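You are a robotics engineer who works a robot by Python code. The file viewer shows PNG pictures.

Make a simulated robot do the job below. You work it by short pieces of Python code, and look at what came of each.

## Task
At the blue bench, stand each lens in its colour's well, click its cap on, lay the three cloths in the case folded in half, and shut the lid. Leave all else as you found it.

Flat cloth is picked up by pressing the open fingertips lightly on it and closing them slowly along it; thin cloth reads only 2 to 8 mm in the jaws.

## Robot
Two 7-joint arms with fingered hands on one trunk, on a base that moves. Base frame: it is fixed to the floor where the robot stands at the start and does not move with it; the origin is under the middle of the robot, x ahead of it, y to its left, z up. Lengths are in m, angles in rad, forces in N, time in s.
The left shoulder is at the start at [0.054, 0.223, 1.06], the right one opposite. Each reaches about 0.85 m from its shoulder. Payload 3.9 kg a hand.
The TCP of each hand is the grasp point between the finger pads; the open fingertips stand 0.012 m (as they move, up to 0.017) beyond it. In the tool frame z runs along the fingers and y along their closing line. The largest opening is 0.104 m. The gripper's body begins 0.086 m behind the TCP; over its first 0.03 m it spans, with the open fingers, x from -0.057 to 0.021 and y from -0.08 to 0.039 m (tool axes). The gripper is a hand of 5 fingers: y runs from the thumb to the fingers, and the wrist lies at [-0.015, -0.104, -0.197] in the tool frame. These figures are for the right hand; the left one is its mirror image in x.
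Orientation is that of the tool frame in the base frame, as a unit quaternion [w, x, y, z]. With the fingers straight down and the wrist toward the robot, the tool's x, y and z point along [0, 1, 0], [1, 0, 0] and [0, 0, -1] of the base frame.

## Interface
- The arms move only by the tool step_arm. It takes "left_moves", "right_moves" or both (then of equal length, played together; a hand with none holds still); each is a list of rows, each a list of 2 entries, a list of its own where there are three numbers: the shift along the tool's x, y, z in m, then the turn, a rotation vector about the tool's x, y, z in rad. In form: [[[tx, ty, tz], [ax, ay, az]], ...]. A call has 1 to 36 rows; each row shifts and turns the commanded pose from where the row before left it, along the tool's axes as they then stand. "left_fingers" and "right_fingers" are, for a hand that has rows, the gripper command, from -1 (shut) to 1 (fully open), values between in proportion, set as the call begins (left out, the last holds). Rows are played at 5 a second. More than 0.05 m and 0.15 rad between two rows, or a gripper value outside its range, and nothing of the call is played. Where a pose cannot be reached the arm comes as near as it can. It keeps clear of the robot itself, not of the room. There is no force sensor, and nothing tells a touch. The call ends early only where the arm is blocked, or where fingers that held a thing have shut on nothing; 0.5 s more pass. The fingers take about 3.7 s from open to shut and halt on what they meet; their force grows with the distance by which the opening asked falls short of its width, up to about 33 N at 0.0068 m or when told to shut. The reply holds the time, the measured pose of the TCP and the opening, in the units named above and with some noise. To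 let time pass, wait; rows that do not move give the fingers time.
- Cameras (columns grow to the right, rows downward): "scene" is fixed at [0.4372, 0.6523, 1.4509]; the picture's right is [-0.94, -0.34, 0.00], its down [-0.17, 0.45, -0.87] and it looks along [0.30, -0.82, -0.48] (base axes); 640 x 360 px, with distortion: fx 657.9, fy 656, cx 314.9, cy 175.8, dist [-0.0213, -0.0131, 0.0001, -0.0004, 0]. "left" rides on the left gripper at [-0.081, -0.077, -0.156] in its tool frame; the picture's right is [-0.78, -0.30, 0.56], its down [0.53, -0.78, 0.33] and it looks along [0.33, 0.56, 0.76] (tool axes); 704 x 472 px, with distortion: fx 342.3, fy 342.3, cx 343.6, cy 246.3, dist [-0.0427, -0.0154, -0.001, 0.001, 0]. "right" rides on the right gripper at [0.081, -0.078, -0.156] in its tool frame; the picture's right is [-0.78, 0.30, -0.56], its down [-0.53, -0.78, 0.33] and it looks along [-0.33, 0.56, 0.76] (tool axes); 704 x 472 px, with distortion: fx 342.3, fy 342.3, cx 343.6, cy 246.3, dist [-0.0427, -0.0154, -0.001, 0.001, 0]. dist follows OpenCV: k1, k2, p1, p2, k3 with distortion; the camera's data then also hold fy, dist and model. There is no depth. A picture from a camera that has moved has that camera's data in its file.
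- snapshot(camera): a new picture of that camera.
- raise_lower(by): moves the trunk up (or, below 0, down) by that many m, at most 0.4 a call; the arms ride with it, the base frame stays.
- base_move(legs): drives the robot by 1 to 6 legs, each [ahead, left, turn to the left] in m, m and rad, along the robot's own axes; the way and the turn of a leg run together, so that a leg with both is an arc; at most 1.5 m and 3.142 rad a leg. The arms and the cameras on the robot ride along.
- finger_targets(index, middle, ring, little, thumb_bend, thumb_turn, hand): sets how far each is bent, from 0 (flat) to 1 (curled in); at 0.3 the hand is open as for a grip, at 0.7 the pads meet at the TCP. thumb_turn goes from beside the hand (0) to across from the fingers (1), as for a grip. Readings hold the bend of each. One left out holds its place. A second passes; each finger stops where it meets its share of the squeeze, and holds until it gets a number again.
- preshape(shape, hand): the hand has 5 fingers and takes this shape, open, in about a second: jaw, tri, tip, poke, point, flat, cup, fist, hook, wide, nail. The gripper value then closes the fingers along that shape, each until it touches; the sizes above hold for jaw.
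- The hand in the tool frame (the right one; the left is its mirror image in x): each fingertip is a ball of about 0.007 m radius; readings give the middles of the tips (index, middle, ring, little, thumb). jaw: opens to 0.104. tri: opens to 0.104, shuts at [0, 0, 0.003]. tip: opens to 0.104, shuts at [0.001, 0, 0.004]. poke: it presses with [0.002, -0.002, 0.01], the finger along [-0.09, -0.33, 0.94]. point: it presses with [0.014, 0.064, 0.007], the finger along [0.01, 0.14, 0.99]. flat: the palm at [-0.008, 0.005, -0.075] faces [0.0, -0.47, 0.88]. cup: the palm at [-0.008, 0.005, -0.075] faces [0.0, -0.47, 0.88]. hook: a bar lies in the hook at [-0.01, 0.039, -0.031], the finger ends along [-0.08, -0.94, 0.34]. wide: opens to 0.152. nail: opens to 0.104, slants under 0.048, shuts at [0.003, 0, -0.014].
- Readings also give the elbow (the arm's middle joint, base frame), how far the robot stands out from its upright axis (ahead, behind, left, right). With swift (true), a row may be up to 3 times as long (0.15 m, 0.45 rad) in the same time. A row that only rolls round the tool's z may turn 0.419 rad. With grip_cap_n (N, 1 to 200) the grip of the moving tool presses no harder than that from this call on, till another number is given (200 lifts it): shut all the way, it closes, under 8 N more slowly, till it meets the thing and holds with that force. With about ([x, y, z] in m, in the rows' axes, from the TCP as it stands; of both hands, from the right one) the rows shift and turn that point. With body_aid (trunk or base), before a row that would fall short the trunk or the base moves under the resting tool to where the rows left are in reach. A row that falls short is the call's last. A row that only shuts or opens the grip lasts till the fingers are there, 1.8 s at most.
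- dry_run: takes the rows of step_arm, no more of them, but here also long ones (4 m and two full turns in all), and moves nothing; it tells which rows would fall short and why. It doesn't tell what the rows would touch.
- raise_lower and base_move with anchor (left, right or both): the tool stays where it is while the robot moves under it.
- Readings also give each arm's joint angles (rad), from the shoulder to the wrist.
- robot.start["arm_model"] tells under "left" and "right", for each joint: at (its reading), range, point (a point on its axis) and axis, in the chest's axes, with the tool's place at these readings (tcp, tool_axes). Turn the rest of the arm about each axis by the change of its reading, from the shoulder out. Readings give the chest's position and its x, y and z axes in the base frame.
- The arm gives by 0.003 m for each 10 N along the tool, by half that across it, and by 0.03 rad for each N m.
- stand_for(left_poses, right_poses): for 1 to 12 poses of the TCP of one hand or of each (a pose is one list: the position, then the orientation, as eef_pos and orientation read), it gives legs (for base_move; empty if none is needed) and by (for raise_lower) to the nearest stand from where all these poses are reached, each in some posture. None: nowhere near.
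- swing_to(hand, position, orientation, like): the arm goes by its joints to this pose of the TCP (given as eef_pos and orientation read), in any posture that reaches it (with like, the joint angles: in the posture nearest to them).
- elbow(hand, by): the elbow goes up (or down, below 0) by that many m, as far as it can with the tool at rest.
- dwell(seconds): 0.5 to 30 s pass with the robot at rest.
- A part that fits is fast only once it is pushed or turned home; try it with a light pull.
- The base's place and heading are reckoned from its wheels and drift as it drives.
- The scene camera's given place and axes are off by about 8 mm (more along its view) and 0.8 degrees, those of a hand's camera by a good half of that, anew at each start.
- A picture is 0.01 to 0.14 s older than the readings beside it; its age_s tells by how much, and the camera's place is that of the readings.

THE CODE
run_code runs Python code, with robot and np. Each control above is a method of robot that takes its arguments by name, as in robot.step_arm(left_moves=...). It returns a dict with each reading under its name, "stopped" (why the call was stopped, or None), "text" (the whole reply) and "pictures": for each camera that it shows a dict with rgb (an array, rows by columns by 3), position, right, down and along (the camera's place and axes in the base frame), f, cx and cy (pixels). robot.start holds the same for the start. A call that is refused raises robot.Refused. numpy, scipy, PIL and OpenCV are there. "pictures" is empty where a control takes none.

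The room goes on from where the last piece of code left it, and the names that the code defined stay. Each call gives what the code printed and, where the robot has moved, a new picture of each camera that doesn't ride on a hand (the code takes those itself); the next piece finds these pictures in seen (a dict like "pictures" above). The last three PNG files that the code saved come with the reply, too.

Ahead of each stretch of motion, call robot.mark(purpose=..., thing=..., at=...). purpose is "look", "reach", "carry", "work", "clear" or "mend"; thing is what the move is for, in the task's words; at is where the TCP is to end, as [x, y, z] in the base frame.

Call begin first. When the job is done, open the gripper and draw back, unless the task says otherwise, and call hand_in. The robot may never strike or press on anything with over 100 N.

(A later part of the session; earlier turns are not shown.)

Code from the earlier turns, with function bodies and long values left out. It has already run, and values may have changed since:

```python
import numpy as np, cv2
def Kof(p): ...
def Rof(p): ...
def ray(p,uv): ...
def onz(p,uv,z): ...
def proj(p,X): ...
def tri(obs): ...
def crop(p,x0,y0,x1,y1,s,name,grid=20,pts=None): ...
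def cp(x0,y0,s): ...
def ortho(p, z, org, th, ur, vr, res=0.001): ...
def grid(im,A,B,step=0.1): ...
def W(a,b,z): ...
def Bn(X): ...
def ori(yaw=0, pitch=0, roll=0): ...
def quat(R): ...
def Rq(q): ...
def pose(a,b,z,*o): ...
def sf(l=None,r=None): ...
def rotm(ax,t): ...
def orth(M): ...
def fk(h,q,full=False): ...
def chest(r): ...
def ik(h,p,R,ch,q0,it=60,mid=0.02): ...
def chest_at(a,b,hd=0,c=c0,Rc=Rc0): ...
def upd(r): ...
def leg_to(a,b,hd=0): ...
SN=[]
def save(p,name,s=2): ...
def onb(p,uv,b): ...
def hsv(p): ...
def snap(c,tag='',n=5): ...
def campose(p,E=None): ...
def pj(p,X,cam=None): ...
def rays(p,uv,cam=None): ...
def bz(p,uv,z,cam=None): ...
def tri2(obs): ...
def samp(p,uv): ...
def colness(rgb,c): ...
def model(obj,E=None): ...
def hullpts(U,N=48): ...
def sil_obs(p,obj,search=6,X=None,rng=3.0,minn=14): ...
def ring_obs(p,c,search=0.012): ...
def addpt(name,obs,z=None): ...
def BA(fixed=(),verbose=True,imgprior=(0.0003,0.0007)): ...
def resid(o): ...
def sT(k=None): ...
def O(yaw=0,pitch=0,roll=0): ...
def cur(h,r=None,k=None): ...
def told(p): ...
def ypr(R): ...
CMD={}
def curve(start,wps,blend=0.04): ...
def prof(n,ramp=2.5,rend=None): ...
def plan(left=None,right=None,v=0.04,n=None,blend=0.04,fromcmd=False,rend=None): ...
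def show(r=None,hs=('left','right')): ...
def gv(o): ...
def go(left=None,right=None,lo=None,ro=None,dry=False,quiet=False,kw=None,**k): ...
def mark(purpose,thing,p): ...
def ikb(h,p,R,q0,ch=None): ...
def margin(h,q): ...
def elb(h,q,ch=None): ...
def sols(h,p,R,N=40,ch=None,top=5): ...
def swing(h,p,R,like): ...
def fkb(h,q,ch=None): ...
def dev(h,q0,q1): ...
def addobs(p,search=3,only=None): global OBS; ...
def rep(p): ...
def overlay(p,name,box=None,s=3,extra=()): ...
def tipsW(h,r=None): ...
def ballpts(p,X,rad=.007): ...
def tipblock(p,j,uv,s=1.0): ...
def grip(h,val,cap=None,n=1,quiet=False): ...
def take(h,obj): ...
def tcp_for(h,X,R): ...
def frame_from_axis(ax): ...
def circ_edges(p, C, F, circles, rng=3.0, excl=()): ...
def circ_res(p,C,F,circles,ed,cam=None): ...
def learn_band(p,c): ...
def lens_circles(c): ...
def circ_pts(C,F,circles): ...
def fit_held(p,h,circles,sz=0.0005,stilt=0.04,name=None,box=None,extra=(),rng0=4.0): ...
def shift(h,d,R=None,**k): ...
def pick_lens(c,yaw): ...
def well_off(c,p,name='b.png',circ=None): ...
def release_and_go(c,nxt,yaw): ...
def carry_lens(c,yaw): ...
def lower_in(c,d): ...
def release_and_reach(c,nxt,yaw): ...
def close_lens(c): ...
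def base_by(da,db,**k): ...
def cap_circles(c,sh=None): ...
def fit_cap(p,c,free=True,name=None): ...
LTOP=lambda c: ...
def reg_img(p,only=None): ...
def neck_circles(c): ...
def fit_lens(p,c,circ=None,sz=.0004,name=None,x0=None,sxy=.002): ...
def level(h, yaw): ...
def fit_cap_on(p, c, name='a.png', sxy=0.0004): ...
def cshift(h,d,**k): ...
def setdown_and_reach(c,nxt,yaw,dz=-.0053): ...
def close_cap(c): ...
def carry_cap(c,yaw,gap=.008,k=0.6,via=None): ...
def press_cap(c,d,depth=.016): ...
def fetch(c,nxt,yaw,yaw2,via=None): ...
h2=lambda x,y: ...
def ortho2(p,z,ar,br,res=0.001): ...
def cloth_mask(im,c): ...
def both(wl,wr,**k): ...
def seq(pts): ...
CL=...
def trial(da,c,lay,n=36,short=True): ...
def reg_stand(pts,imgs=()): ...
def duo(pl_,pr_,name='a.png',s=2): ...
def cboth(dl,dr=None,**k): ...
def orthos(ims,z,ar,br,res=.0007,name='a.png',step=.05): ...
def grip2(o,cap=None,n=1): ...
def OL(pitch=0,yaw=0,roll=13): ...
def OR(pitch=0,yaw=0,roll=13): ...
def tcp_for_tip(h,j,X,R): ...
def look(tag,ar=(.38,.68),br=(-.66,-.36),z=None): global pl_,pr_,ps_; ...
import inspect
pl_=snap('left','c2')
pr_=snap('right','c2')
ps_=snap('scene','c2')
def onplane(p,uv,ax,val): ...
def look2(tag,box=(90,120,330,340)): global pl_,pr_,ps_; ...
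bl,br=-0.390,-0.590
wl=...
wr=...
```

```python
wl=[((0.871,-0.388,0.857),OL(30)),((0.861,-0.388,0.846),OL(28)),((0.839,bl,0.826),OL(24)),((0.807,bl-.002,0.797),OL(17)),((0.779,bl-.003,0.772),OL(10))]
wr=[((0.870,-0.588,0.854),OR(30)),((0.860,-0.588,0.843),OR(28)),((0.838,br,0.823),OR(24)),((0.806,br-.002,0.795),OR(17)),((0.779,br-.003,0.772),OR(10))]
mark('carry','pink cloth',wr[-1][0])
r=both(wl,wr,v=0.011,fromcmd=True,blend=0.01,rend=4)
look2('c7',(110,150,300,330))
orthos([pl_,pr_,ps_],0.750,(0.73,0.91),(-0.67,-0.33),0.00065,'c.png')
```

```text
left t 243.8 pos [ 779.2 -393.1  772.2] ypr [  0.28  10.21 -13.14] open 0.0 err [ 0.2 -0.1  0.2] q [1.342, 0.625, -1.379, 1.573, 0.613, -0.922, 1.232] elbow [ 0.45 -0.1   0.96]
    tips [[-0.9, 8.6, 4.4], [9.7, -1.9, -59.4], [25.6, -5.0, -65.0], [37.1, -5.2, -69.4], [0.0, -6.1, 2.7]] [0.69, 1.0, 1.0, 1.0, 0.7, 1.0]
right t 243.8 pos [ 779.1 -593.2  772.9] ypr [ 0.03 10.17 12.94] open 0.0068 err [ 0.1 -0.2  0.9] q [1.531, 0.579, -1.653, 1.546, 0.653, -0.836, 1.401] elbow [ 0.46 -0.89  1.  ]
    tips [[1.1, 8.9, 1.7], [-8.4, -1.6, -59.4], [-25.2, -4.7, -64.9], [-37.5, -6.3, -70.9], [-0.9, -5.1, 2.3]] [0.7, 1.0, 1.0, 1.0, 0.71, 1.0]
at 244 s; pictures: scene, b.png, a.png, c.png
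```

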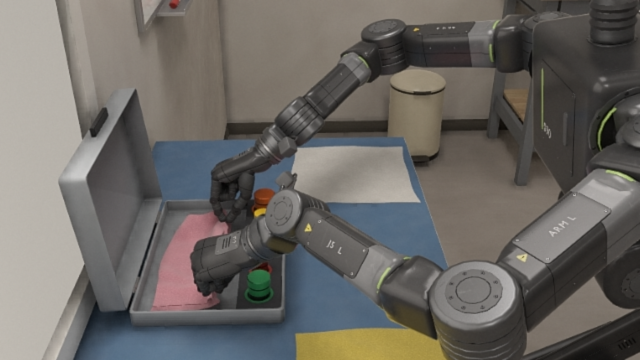

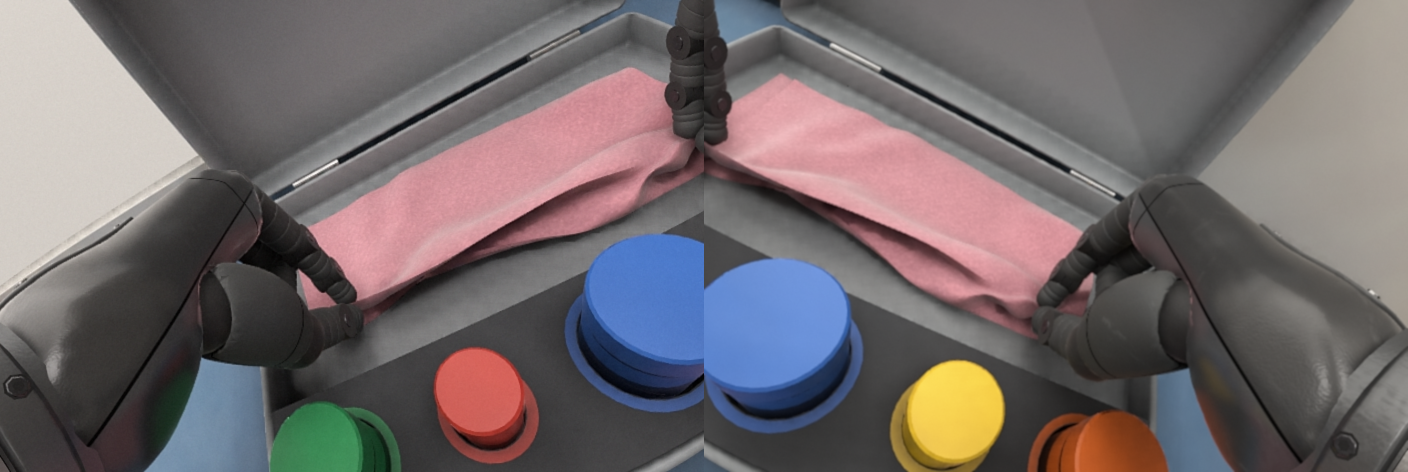

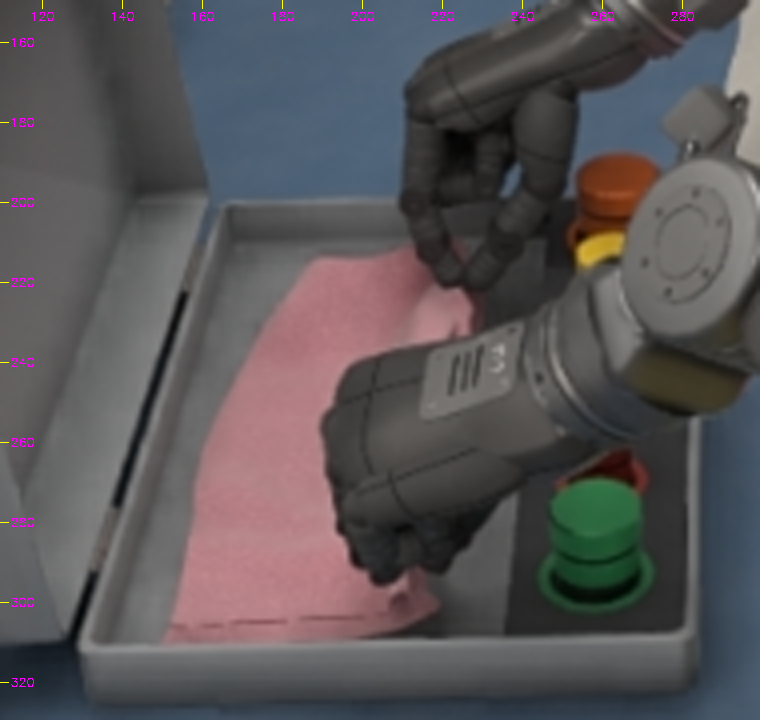

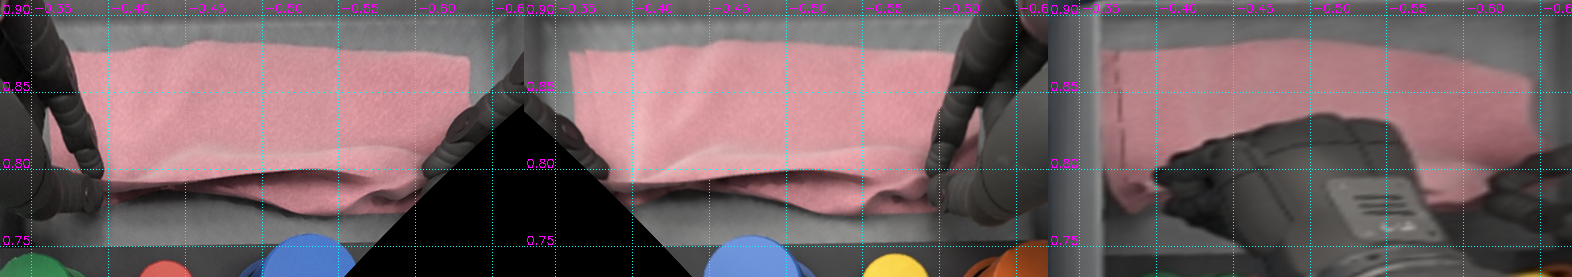

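```python
r=both([((0.777,-0.393,0.766),OL(2))],[((0.777,-0.593,0.766),OR(2))],v=0.01,fromcmd=True,quiet=True)
mark('clear','pink cloth',(0.78,-0.593,0.85))
r=grip2(0.02,n=2)
look2('c8',(110,150,300,330))
```

```text
left t 247.0 pos [ 777.4 -393.7  766.2] ypr [  0.16   1.89 -13.17] open 0.0232 err [ 0.4 -0.7  0.2] q [1.384, 0.583, -1.381, 1.475, 0.824, -0.974, 1.107] elbow [ 0.46 -0.11  0.97]
    tips [[0.6, 18.4, 3.5], [8.8, -3.2, -48.1], [25.2, -6.2, -55.7], [36.6, -9.4, -62.1], [0.4, -18.2, 3.5]] [0.62, 0.93, 0.95, 0.96, 0.62, 1.0]
right t 247.0 pos [ 777.5 -592.7  766.5] ypr [-0.04  2.05 13.09] open 0.0213 err [0.5 0.3 0.5] q [1.566, 0.538, -1.656, 1.447, 0.906, -0.855, 1.241] elbow [ 0.47 -0.87  1.01]
    tips [[0.4, 17.3, 4.0], [-8.7, -3.6, -46.8], [-25.8, -6.4, -55.3], [-36.8, -8.3, -62.9], [0.4, -17.1, 3.0]] [0.62, 0.93, 0.95, 0.97, 0.62, 1.0]
at 247 s; pictures: scene, b.png, a.png
```

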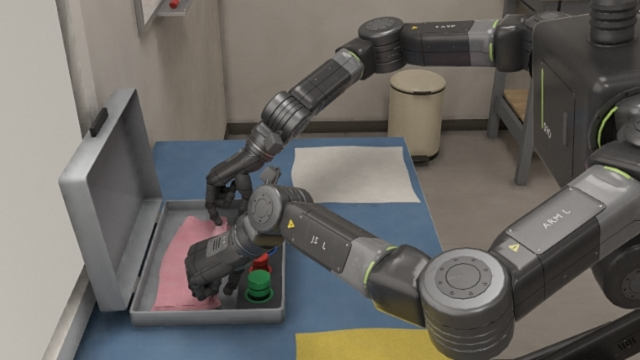

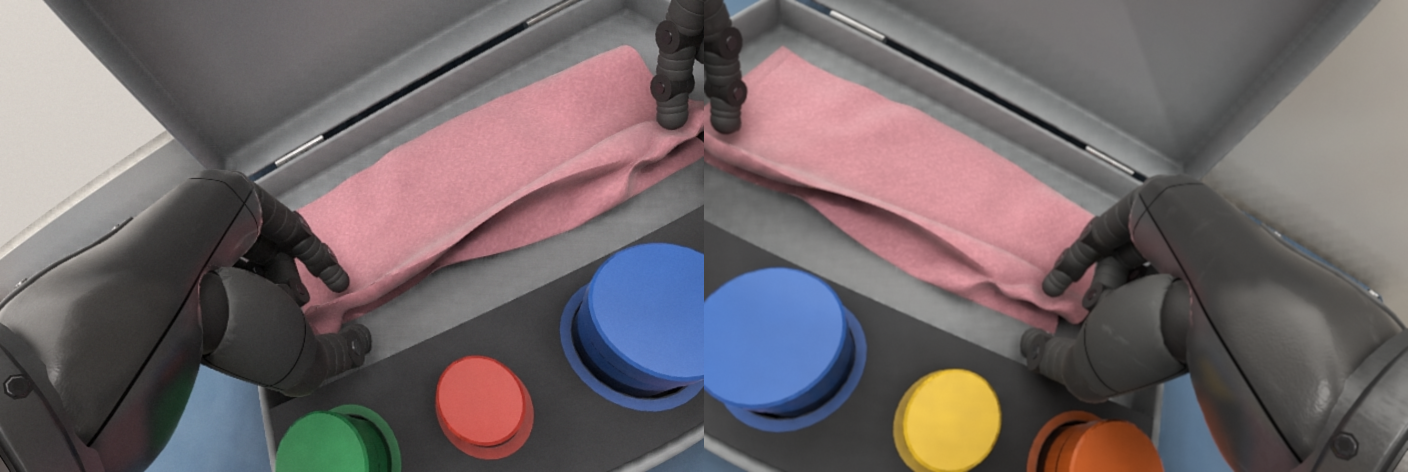

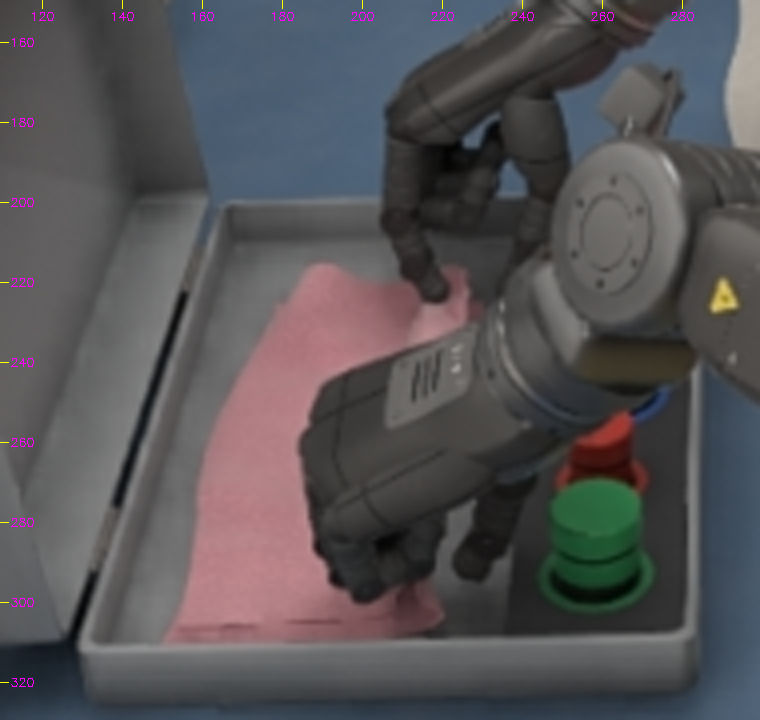

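```python
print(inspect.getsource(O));print(CL)
import inspect
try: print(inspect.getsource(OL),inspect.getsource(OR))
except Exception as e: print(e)
def path_to(PL,PR,yl=0,yr=0,rl=13,rr=13):
    l0,r0=CMD['left'][0],CMD['right'][0]
    wl=[((l0[0]+.003,l0[1],0.83),OL(3)),((0.74,l0[1]*.85+PL[1]*.15,0.865),OL(3,yl/4,13)),((0.62,l0[1]*.25+PL[1]*.75,0.85),OL(0,yl,rl)),((PL[0]+.005,PL[1],0.785),OL(0,yl,rl)),((PL[0],PL[1],0.762),OL(-.3,yl,rl))]
    wr=[((r0[0]+.003,r0[1],0.83),OR(3)),((0.74,r0[1]*.85+PR[1]*.15,0.865),OR(3,yr/4,13)),((0.62,r0[1]*.25+PR[1]*.75,0.85),OR(0,yr,rr)),((PR[0]+.005,PR[1],0.785),OR(0,yr,rr)),((PR[0],PR[1],0.762),OR(-.3,yr,rr))]
    return wl,wr
def path_lift(PL,PR,yl=0,yr=0,rl=13,rr=13):
    c=(PL[1]+PR[1])/2;d=(PL[1]-PR[1])/2
    W=[((0.535,c,0.80),0,1),((0.555,c,0.85),0,1),((0.585,c*.85-.499*.15,0.90),2,.85),((0.63,c*.3-.499*.7,0.95),6,.3),((0.69,-.499,0.96),12,0)]
    wl=[((p[0],p[1]+d,p[2]),OL(pt,yl*f,13+(rl-13)*f)) for p,pt,f in W]
    wr=[((p[0],p[1]-d,p[2]),OR(pt,yr*f,13+(rr-13)*f)) for p,pt,f in W]
    return wl,wr
for nm,(PL,PR) in dict(y=((0.520,-0.095),(0.5255,-0.303)),w=((0.5293,-0.7145),(0.532,-0.923))).items():
    a1,b1=path_to(PL,PR);a2,b2=path_lift(PL,PR)
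    print(nm);_=both(a1+a2,b1+b2,v=0.04,dry=True,fromcmd=True)
```

```text
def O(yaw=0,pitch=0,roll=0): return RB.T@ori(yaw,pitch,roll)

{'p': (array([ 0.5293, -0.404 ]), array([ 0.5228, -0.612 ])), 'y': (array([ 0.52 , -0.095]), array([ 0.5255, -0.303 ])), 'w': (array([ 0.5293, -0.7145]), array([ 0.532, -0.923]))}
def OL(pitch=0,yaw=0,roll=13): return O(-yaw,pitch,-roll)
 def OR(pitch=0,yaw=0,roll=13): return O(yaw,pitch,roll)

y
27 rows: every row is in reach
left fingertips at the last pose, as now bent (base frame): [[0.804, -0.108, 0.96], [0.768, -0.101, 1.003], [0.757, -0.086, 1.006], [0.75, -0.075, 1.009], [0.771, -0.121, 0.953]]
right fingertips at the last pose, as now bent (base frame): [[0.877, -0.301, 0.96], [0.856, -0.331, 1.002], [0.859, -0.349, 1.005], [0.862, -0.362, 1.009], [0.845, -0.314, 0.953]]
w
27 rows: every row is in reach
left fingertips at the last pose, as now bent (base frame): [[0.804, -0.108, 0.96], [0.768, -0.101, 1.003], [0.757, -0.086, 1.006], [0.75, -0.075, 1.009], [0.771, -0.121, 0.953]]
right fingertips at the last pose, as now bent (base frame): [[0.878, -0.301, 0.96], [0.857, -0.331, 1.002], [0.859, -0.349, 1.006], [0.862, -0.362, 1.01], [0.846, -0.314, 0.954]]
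at 247 s; pictures: scene
```

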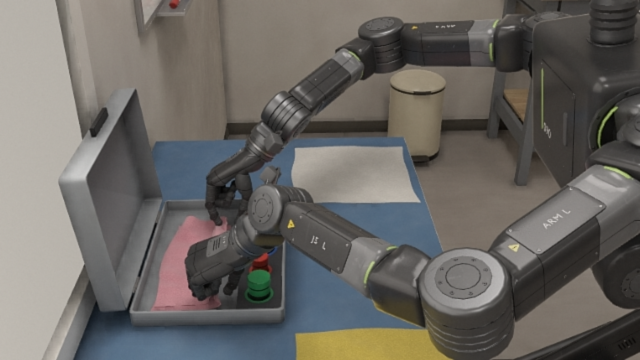

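```python
mark('clear','pink cloth',(0.775,-0.58,0.85))
r=both([((0.780,-0.393,0.80),OL(2)),((0.775,-0.38,0.85),OL(3))],[((0.780,-0.593,0.80),OR(2)),((0.775,-0.58,0.85),OR(3))],v=0.03,fromcmd=True,quiet=True)
look2('c9',(110,150,300,330))
orthos([pl_,pr_,ps_],0.750,(0.73,0.91),(-0.67,-0.33),0.00065,'c.png')
```

```text
at 248 s; pictures: scene, b.png, a.png, c.png
```

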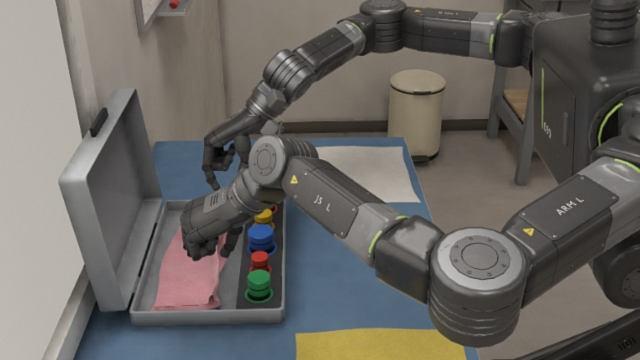

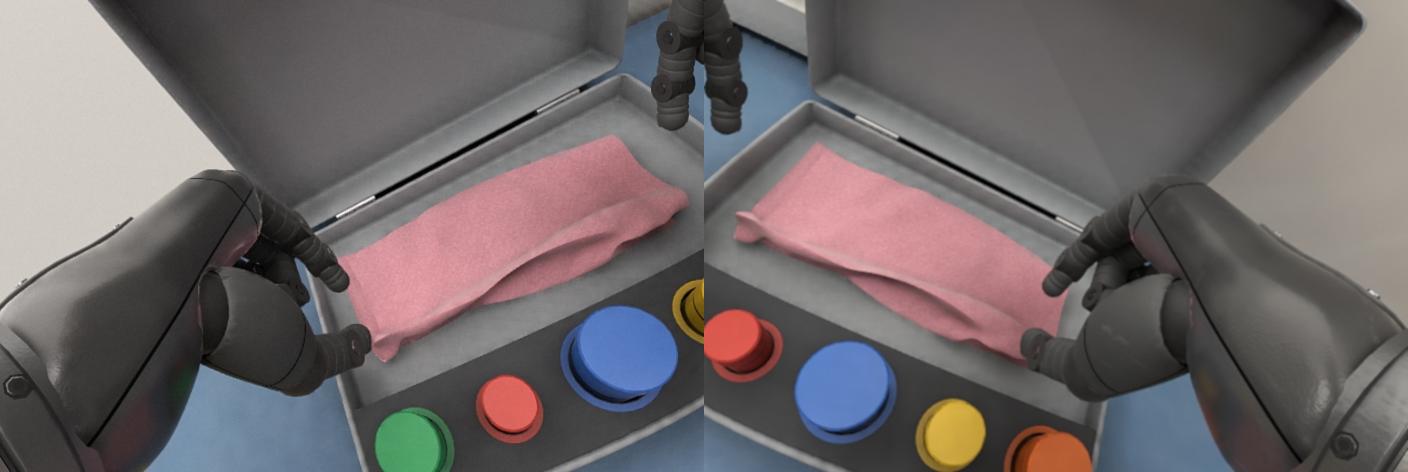

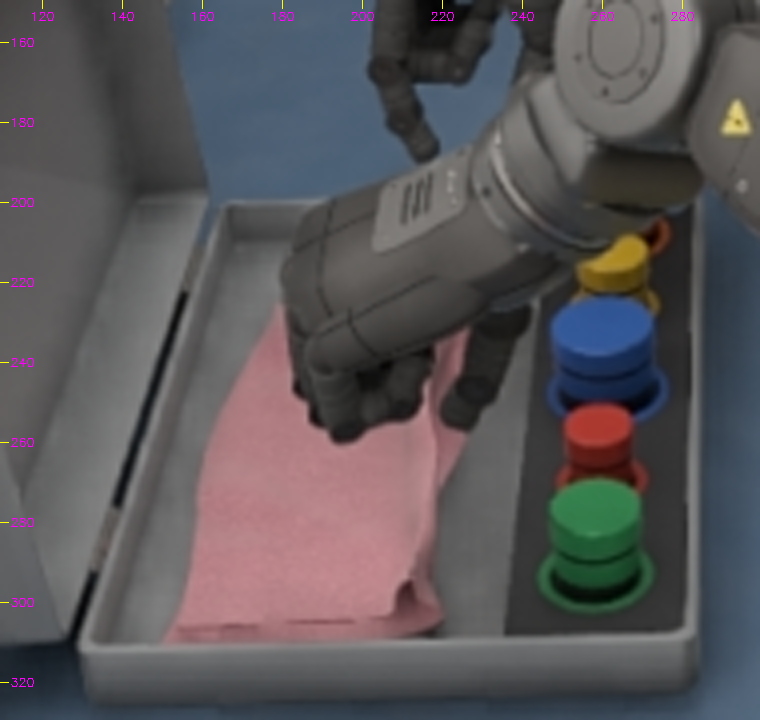

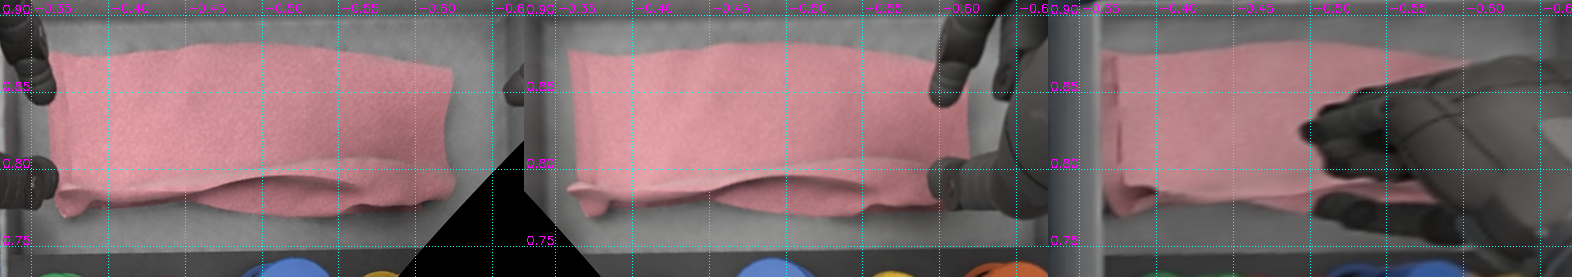

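```python
crop(pl_,330,110,704,380,4,'a.png');crop(pr_,20,130,370,380,4,'b.png')
```

```text
at 248 s; pictures: a.png, b.png
```

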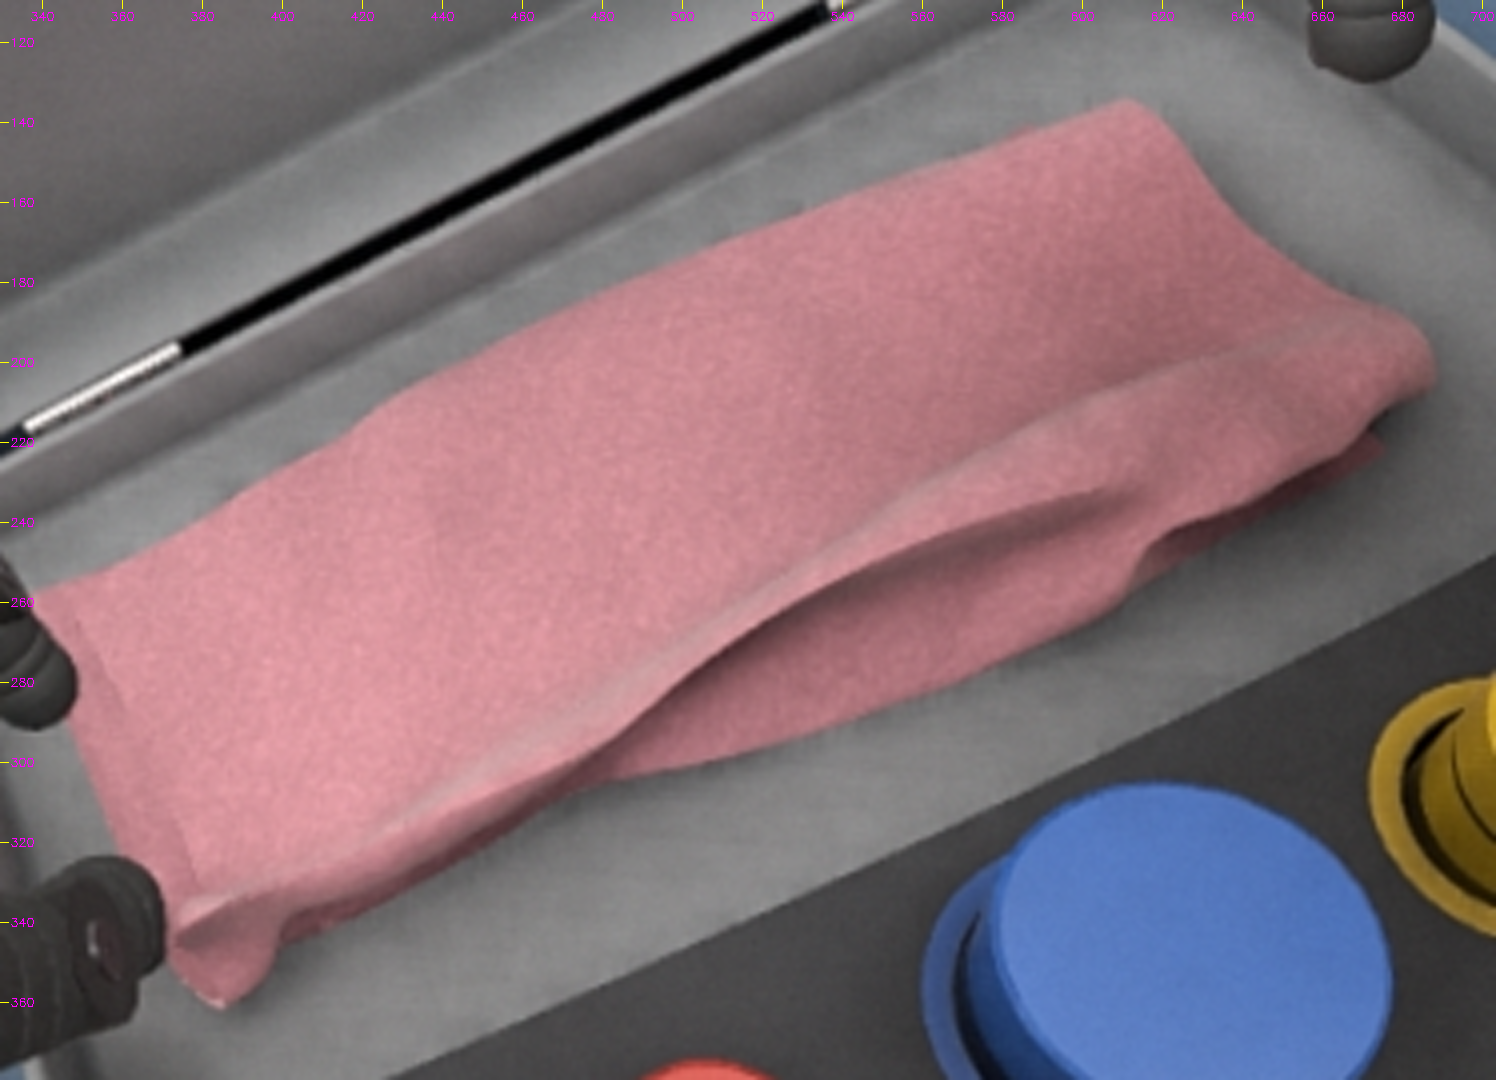

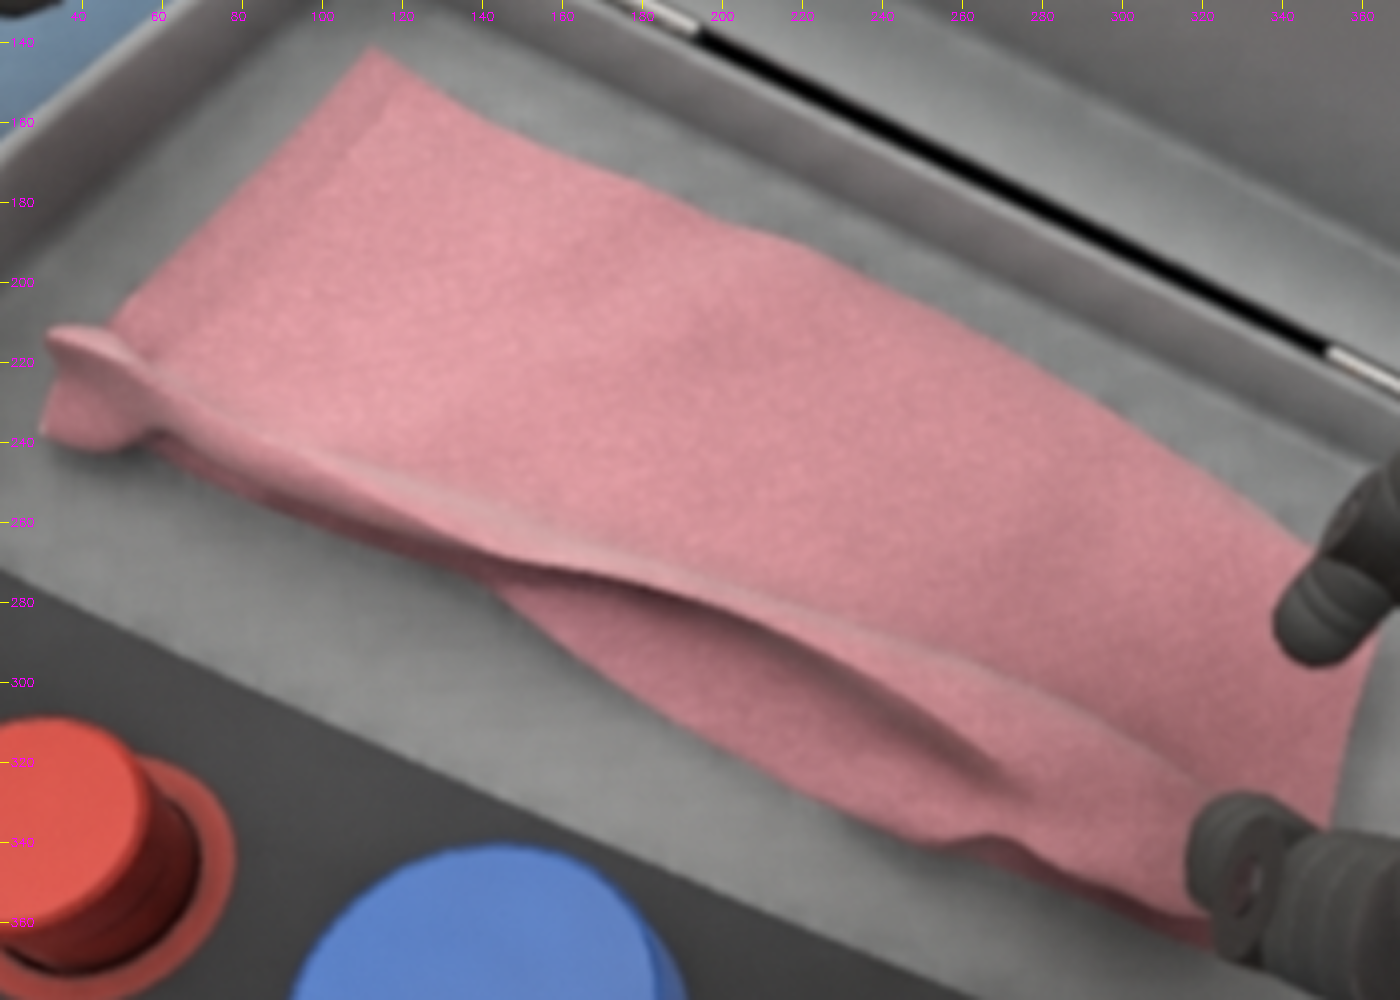

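```python
for p in(pl_,pr_):
    im,A,B=ortho2(p,0.750,(0.745,0.90),(-0.655,-0.345))
    m=cloth_mask(im,'p');print('area',m.sum()/62500)
    print([(round(B[j],3),round(A[np.where(m[:,j])[0][-1]],3),round(A[np.where(m[:,j])[0][0]],3)) for j in range(20,290,20) if m[:,j].any()])
print('left ridge end',tri2([(pl_,(373,344)),(pr_,(32,214)),(ps_,(211,294.5))]))
print('left flap',tri2([(pl_,(384,361)),(pr_,(30,237)),(ps_,(219.5,303))]))
print('dimple',tri2([(pl_,(620,243)),(pr_,(266,338.5))]))
print('left far corner',tri2([(pl_,(337,259)),(pr_,(112.5,141))]))
crop(SN['c8']['scene'] if isinstance(SN.get('c8'),dict) else ps_,150,195,250,320,8,'a.png',grid=10)
print(list(SN.keys())[-9:])
```

```text
area 0.40656
[(np.float64(-0.365), np.float64(0.781), np.float64(0.876)), (np.float64(-0.385), np.float64(0.775), np.float64(0.874)), (np.float64(-0.405), np.float64(0.779), np.float64(0.874)), (np.float64(-0.425), np.float64(0.781), np.float64(0.877)), (np.float64(-0.445), np.float64(0.784), np.float64(0.878)), (np.float64(-0.465), np.float64(0.777), np.float64(0.882)), (np.float64(-0.485), np.float64(0.773), np.float64(0.882)), (np.float64(-0.505), np.float64(0.771), np.float64(0.882)), (np.float64(-0.525), np.float64(0.77), np.float64(0.88)), (np.float64(-0.545), np.float64(0.771), np.float64(0.878)), (np.float64(-0.565), np.float64(0.778), np.float64(0.875)), (np.float64(-0.585), np.float64(0.778), np.float64(0.871)), (np.float64(-0.605), np.float64(0.782), np.float64(0.868)), (np.float64(-0.625), np.float64(0.791), np.float64(0.793))]
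area 0.386112
[(np.float64(-0.365), np.float64(0.782), np.float64(0.877)), (np.float64(-0.385), np.float64(0.781), np.float64(0.874)), (np.float64(-0.405), np.float64(0.779), np.float64(0.875)), (np.float64(-0.425), np.float64(0.782), np.float64(0.877)), (np.float64(-0.445), np.float64(0.785), np.float64(0.878)), (np.float64(-0.465), np.float64(0.777), np.float64(0.882)), (np.float64(-0.485), np.float64(0.773), np.float64(0.882)), (np.float64(-0.505), np.float64(0.771), np.float64(0.882)), (np.float64(-0.525), np.float64(0.77), np.float64(0.881)), (np.float64(-0.545), np.float64(0.771), np.float64(0.878)), (np.float64(-0.565), np.float64(0.778), np.float64(0.876)), (np.float64(-0.585), np.float64(0.779), np.float64(0.872)), (np.float64(-0.605), np.float64(0.809), np.float64(0.84))]
left ridge end (array([ 0.77899769, -0.37289602,  0.77197718]), [[0.0, -2.5], [0.4, -1.8], [1.7, 0.6]])
left flap (array([ 0.7686679 , -0.37302261,  0.75515951]), [[0.5, -1.3], [-0.6, -0.8], [0.6, 0.3]])
dimple (array([ 0.77123893, -0.55339131,  0.76725201]), [[0.6, 0.8], [0.4, -0.9]])
left far corner (array([ 0.8721519 , -0.36301939,  0.75669322]), [[-0.4, -0.8], [-0.4, 0.8]])
Traceback (most recent call last):
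  File "code94", line 9, in <module>
    crop(SN['c8']['scene'] if isinstance(SN.get('c8'),dict) else ps_,150,195,250,320,8,'a.png',grid=10)
                                         ^^^^^^
AttributeError: 'list' object has no attribute 'get'
at 248 s; pictures: none, as the robot has not moved
```

```python
bl,br=-0.408,-0.585
mark('work','fold of the pink cloth',(0.772,br,0.763))
wl=[((0.815,bl+.005,0.805),OL(3)),((0.819,bl,0.767),OL(2)),((0.795,bl,0.7645),OL(1)),((0.772,bl,0.7625),OL(0))]
wr=[((0.820,br,0.805),OR(3)),((0.824,br,0.767),OR(2)),((0.797,br,0.7645),OR(1)),((0.772,br,0.7625),OR(0))]
r=both(wl[:2],wr[:2],v=0.022,fromcmd=True,lo=0,ro=0,quiet=True)
if not r['stopped']:
    r=both(wl[2:],wr[2:],v=0.009,fromcmd=True)
look2('d0',(110,150,300,330))
```

```text
left t 252.5 pos [ 772.4 -408.3  762.5] ypr [  0.22   0.22 -13.19] open 0.0 err [ 0.4 -0.3 -0. ] q [1.382, 0.546, -1.381, 1.459, 0.838, -1.0, 1.114] elbow [ 0.46 -0.12  0.97]
    tips [[-3.1, 4.8, 3.9], [7.6, -2.0, -57.9], [24.7, -4.9, -64.9], [37.1, -5.8, -70.3], [-0.2, -4.3, 1.9]] [0.7, 1.0, 1.0, 1.0, 0.7, 1.0]
right t 252.5 pos [ 772.2 -584.   763.8] ypr [-0.08  0.16 13.19] open 0.0 err [0.2 1.  1.3] q [1.571, 0.517, -1.667, 1.435, 0.946, -0.869, 1.237] elbow [ 0.47 -0.87  1.01]
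    tips [[2.6, 3.0, 3.7], [-8.7, -2.4, -59.1], [-25.2, -3.8, -65.2], [-36.9, -5.1, -70.1], [-3.0, -4.8, 3.0]] [0.69, 1.0, 1.0, 1.0, 0.7, 1.0]
at 256 s; pictures: scene, b.png, a.png
```

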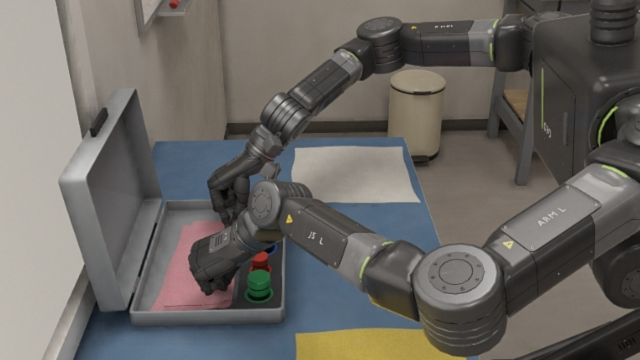

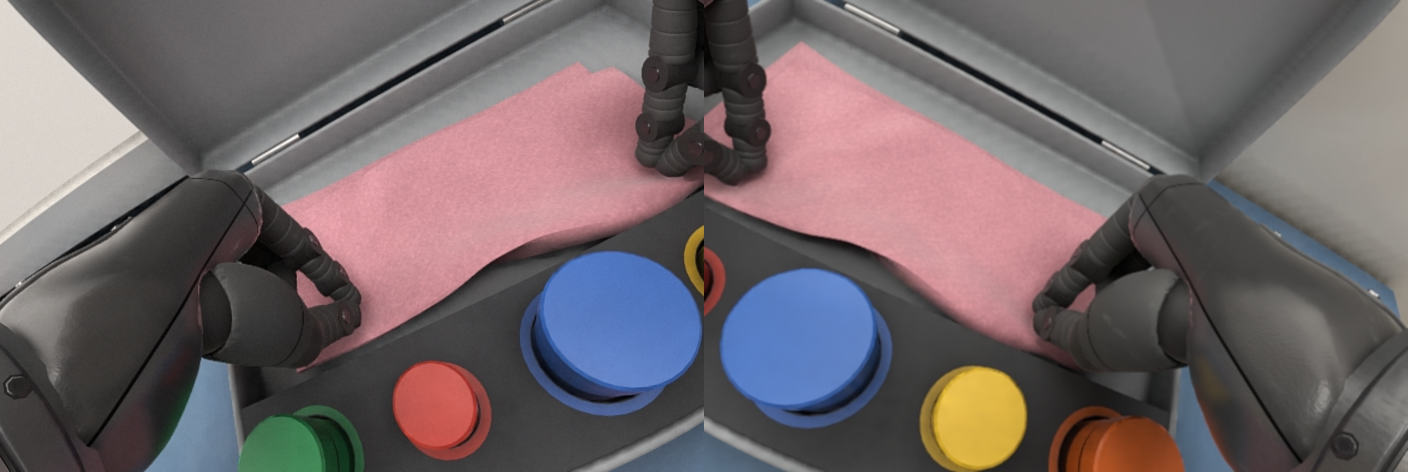

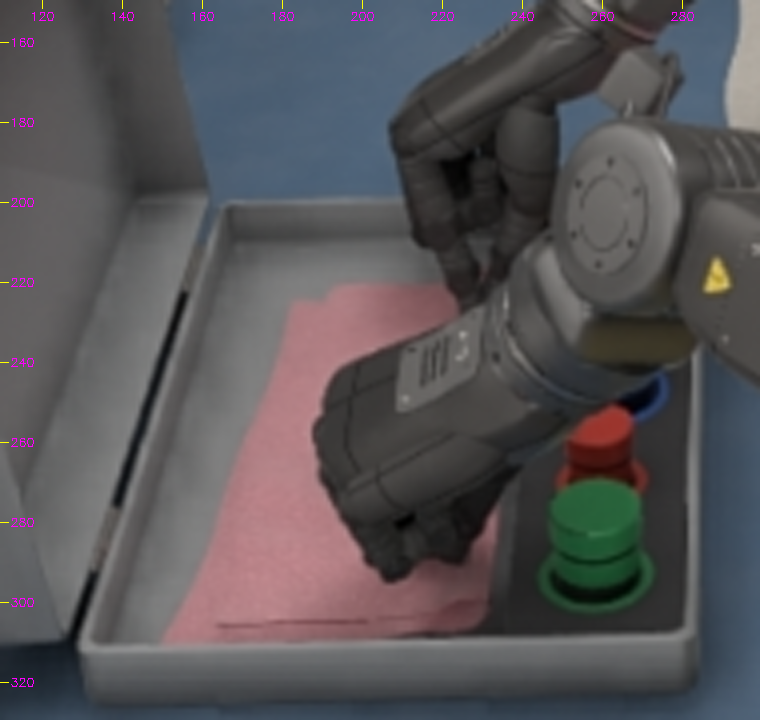

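```python
orthos([pl_,pr_,ps_],0.751,(0.73,0.91),(-0.67,-0.33),0.00065,'c.png')
crop(pl_,420,30,704,300,5,'a.png');crop(pr_,0,10,260,300,5,'b.png')
```

```text
at 256 s; pictures: c.png, a.png, b.png
```

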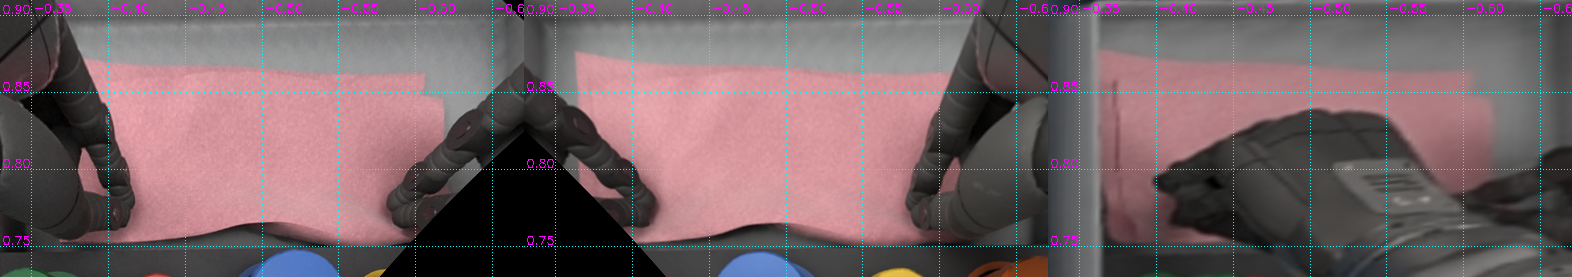

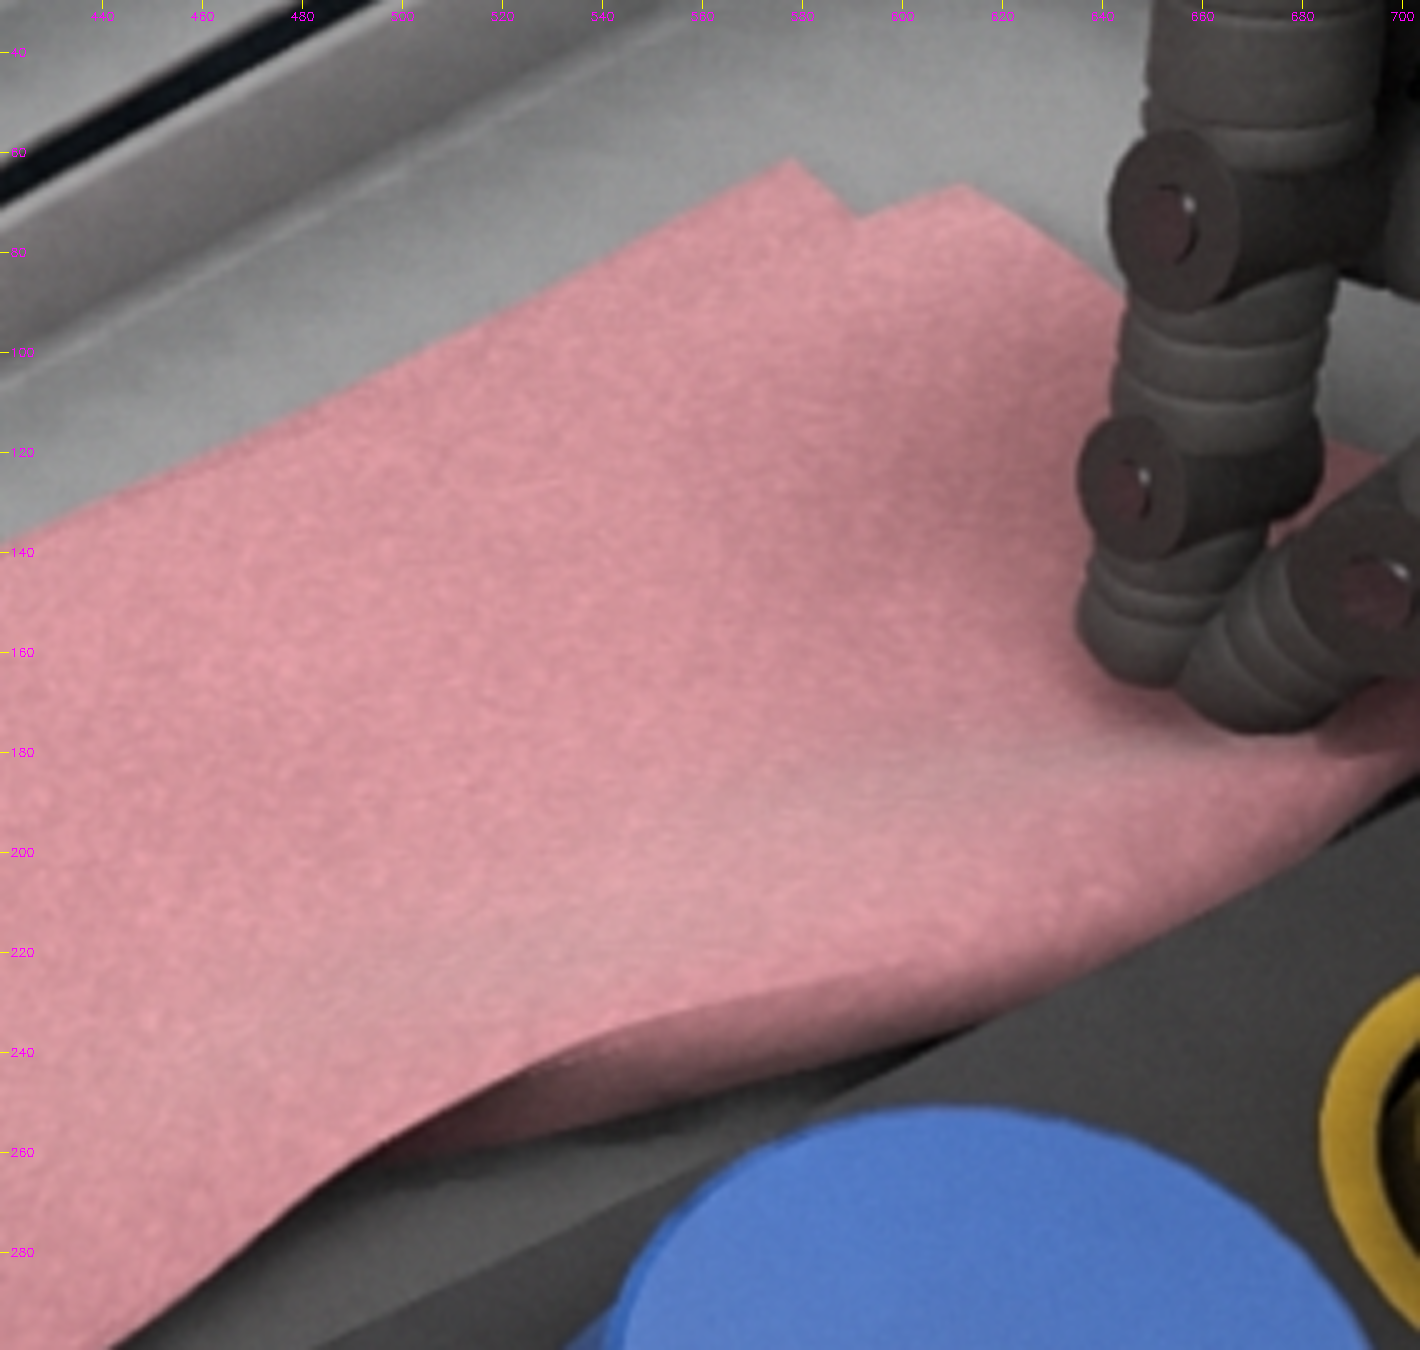

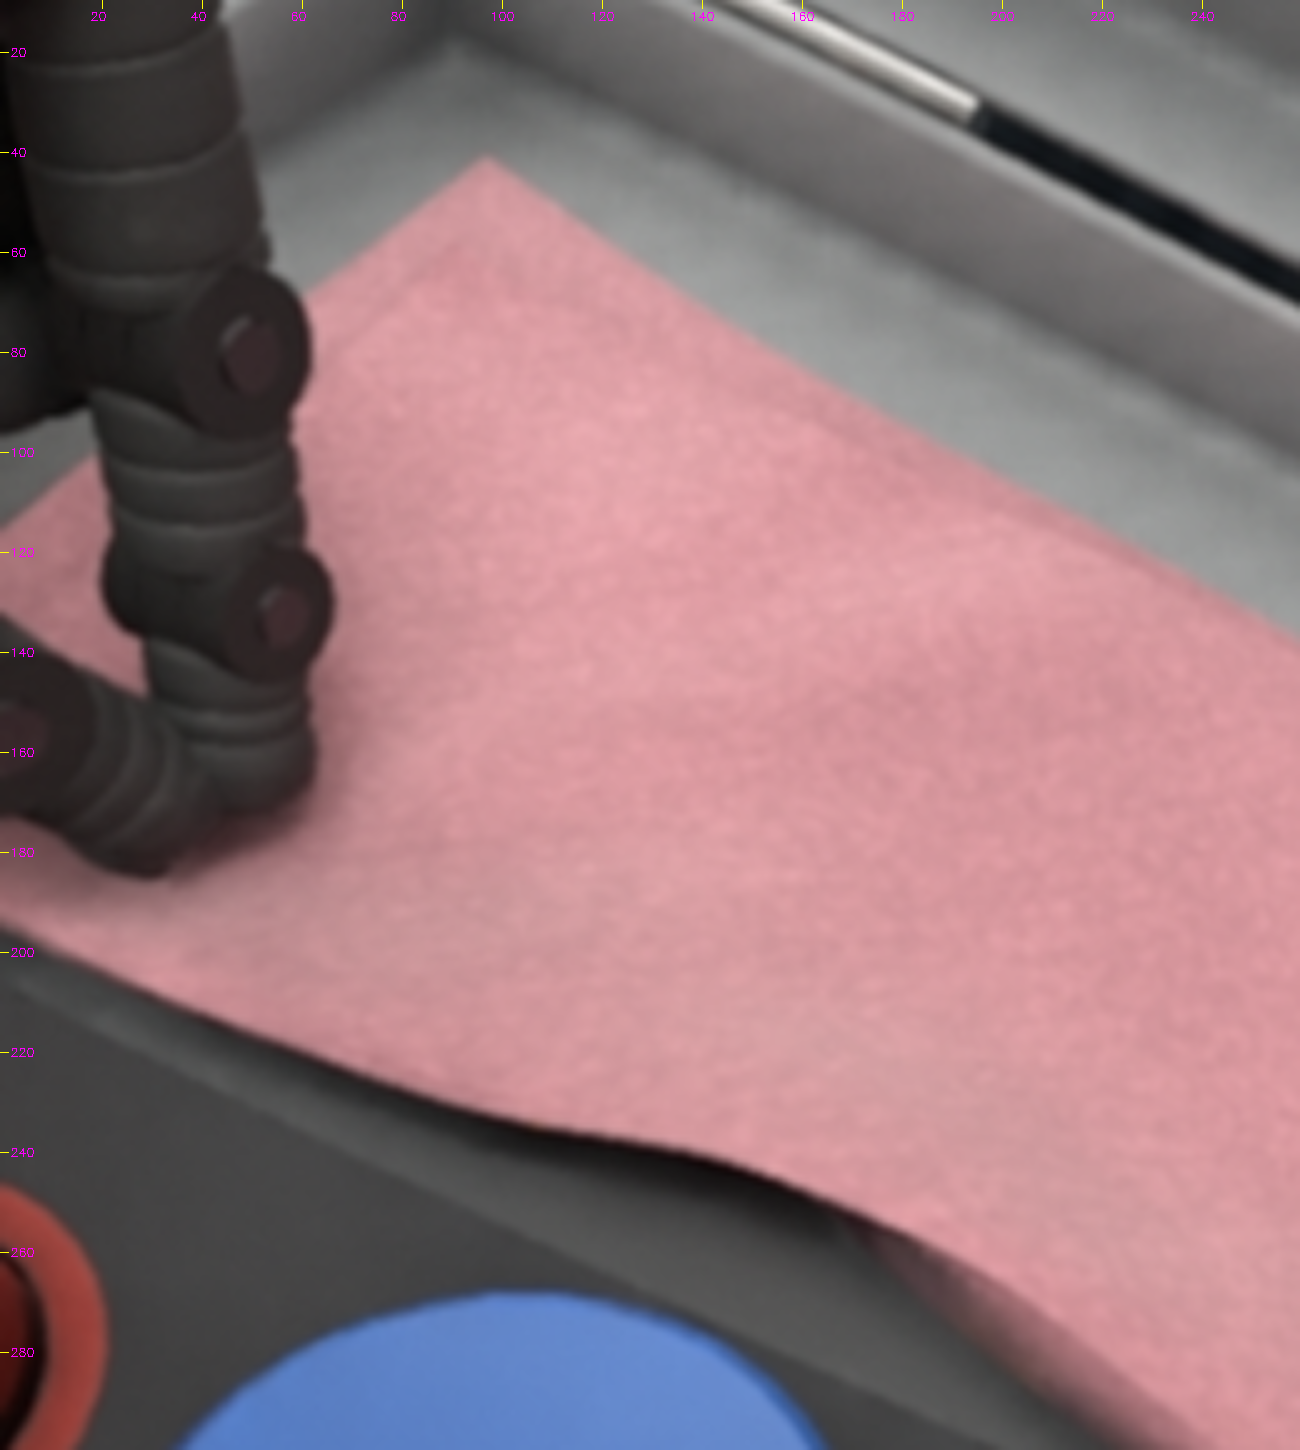

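```python
PL,PR=np.array([0.518,-0.097]),np.array([0.5235,-0.301])
l0,r0=CMD['left'][0],CMD['right'][0]
wl=[((0.780,l0[1],0.83),OL(2)),((0.74,-0.36,0.87),OL(3)),((0.61,-0.17,0.85),OL(0)),((PL[0],PL[1],0.775),OL(-.3))]
wr=[((0.780,r0[1],0.83),OR(2)),((0.74,-0.55,0.87),OR(3)),((0.61,-0.372,0.85),OR(0)),((PR[0],PR[1],0.775),OR(-.3))]
_=both(wl,wr,v=0.04,dry=True,fromcmd=True)
mark('reach','yellow cloth',(PR[0],PR[1],0.751))
r=both(wl,wr,v=0.04,fromcmd=True,lo=0.046,ro=0.046)
look('y0',(0.38,0.68),(-0.35,-0.05))
```

```text
15 rows: every row is in reach
left fingertips at the last pose, as now bent (base frame): [[0.525, 0.098, 0.77], [0.509, 0.119, 0.828], [0.5, 0.135, 0.831], [0.494, 0.146, 0.833], [0.515, 0.098, 0.771]]
right fingertips at the last pose, as now bent (base frame): [[0.599, -0.084, 0.772], [0.603, -0.109, 0.831], [0.608, -0.125, 0.833], [0.611, -0.138, 0.835], [0.593, -0.091, 0.771]]
left t 262.8 pos [517.7 -97.7 773.1] ypr [  0.03  -0.04 -13.38] open 0.0471 err [-0.3 -0.7 -1.9] q [1.157, 1.772, -1.429, 2.128, 1.292, -0.487, 0.585] elbow [0.15 0.05 1.09]
    tips [[-0.1, 30.9, 3.8], [8.5, -4.0, -46.4], [25.0, -7.0, -55.8], [36.4, -8.4, -62.3], [-0.6, -30.8, 2.7]] [0.52, 0.93, 0.95, 0.96, 0.51, 1.0]
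right t 262.8 pos [ 522.5 -300.8  775. ] ypr [-0.03 -0.22 12.93] open 0.0445 err [-1.   0.2 -0. ] q [1.414, -0.147, -1.627, 1.723, 0.586, -1.599, 1.916] elbow [ 0.49 -0.66  0.96]
    tips [[0.1, 29.7, 3.6], [-8.7, -3.4, -47.0], [-25.2, -6.5, -54.9], [-36.4, -7.8, -61.6], [-0.2, -31.6, 3.4]] [0.52, 0.93, 0.95, 0.96, 0.52, 1.0]
left [[548.6, -98.6, 27.3], [486.9, -98.9, 28.6]]
right [[552.2, -299.9, 29.3], [490.9, -300.2, 29.7]]
at 263 s; pictures: scene, b.png, a.png
```

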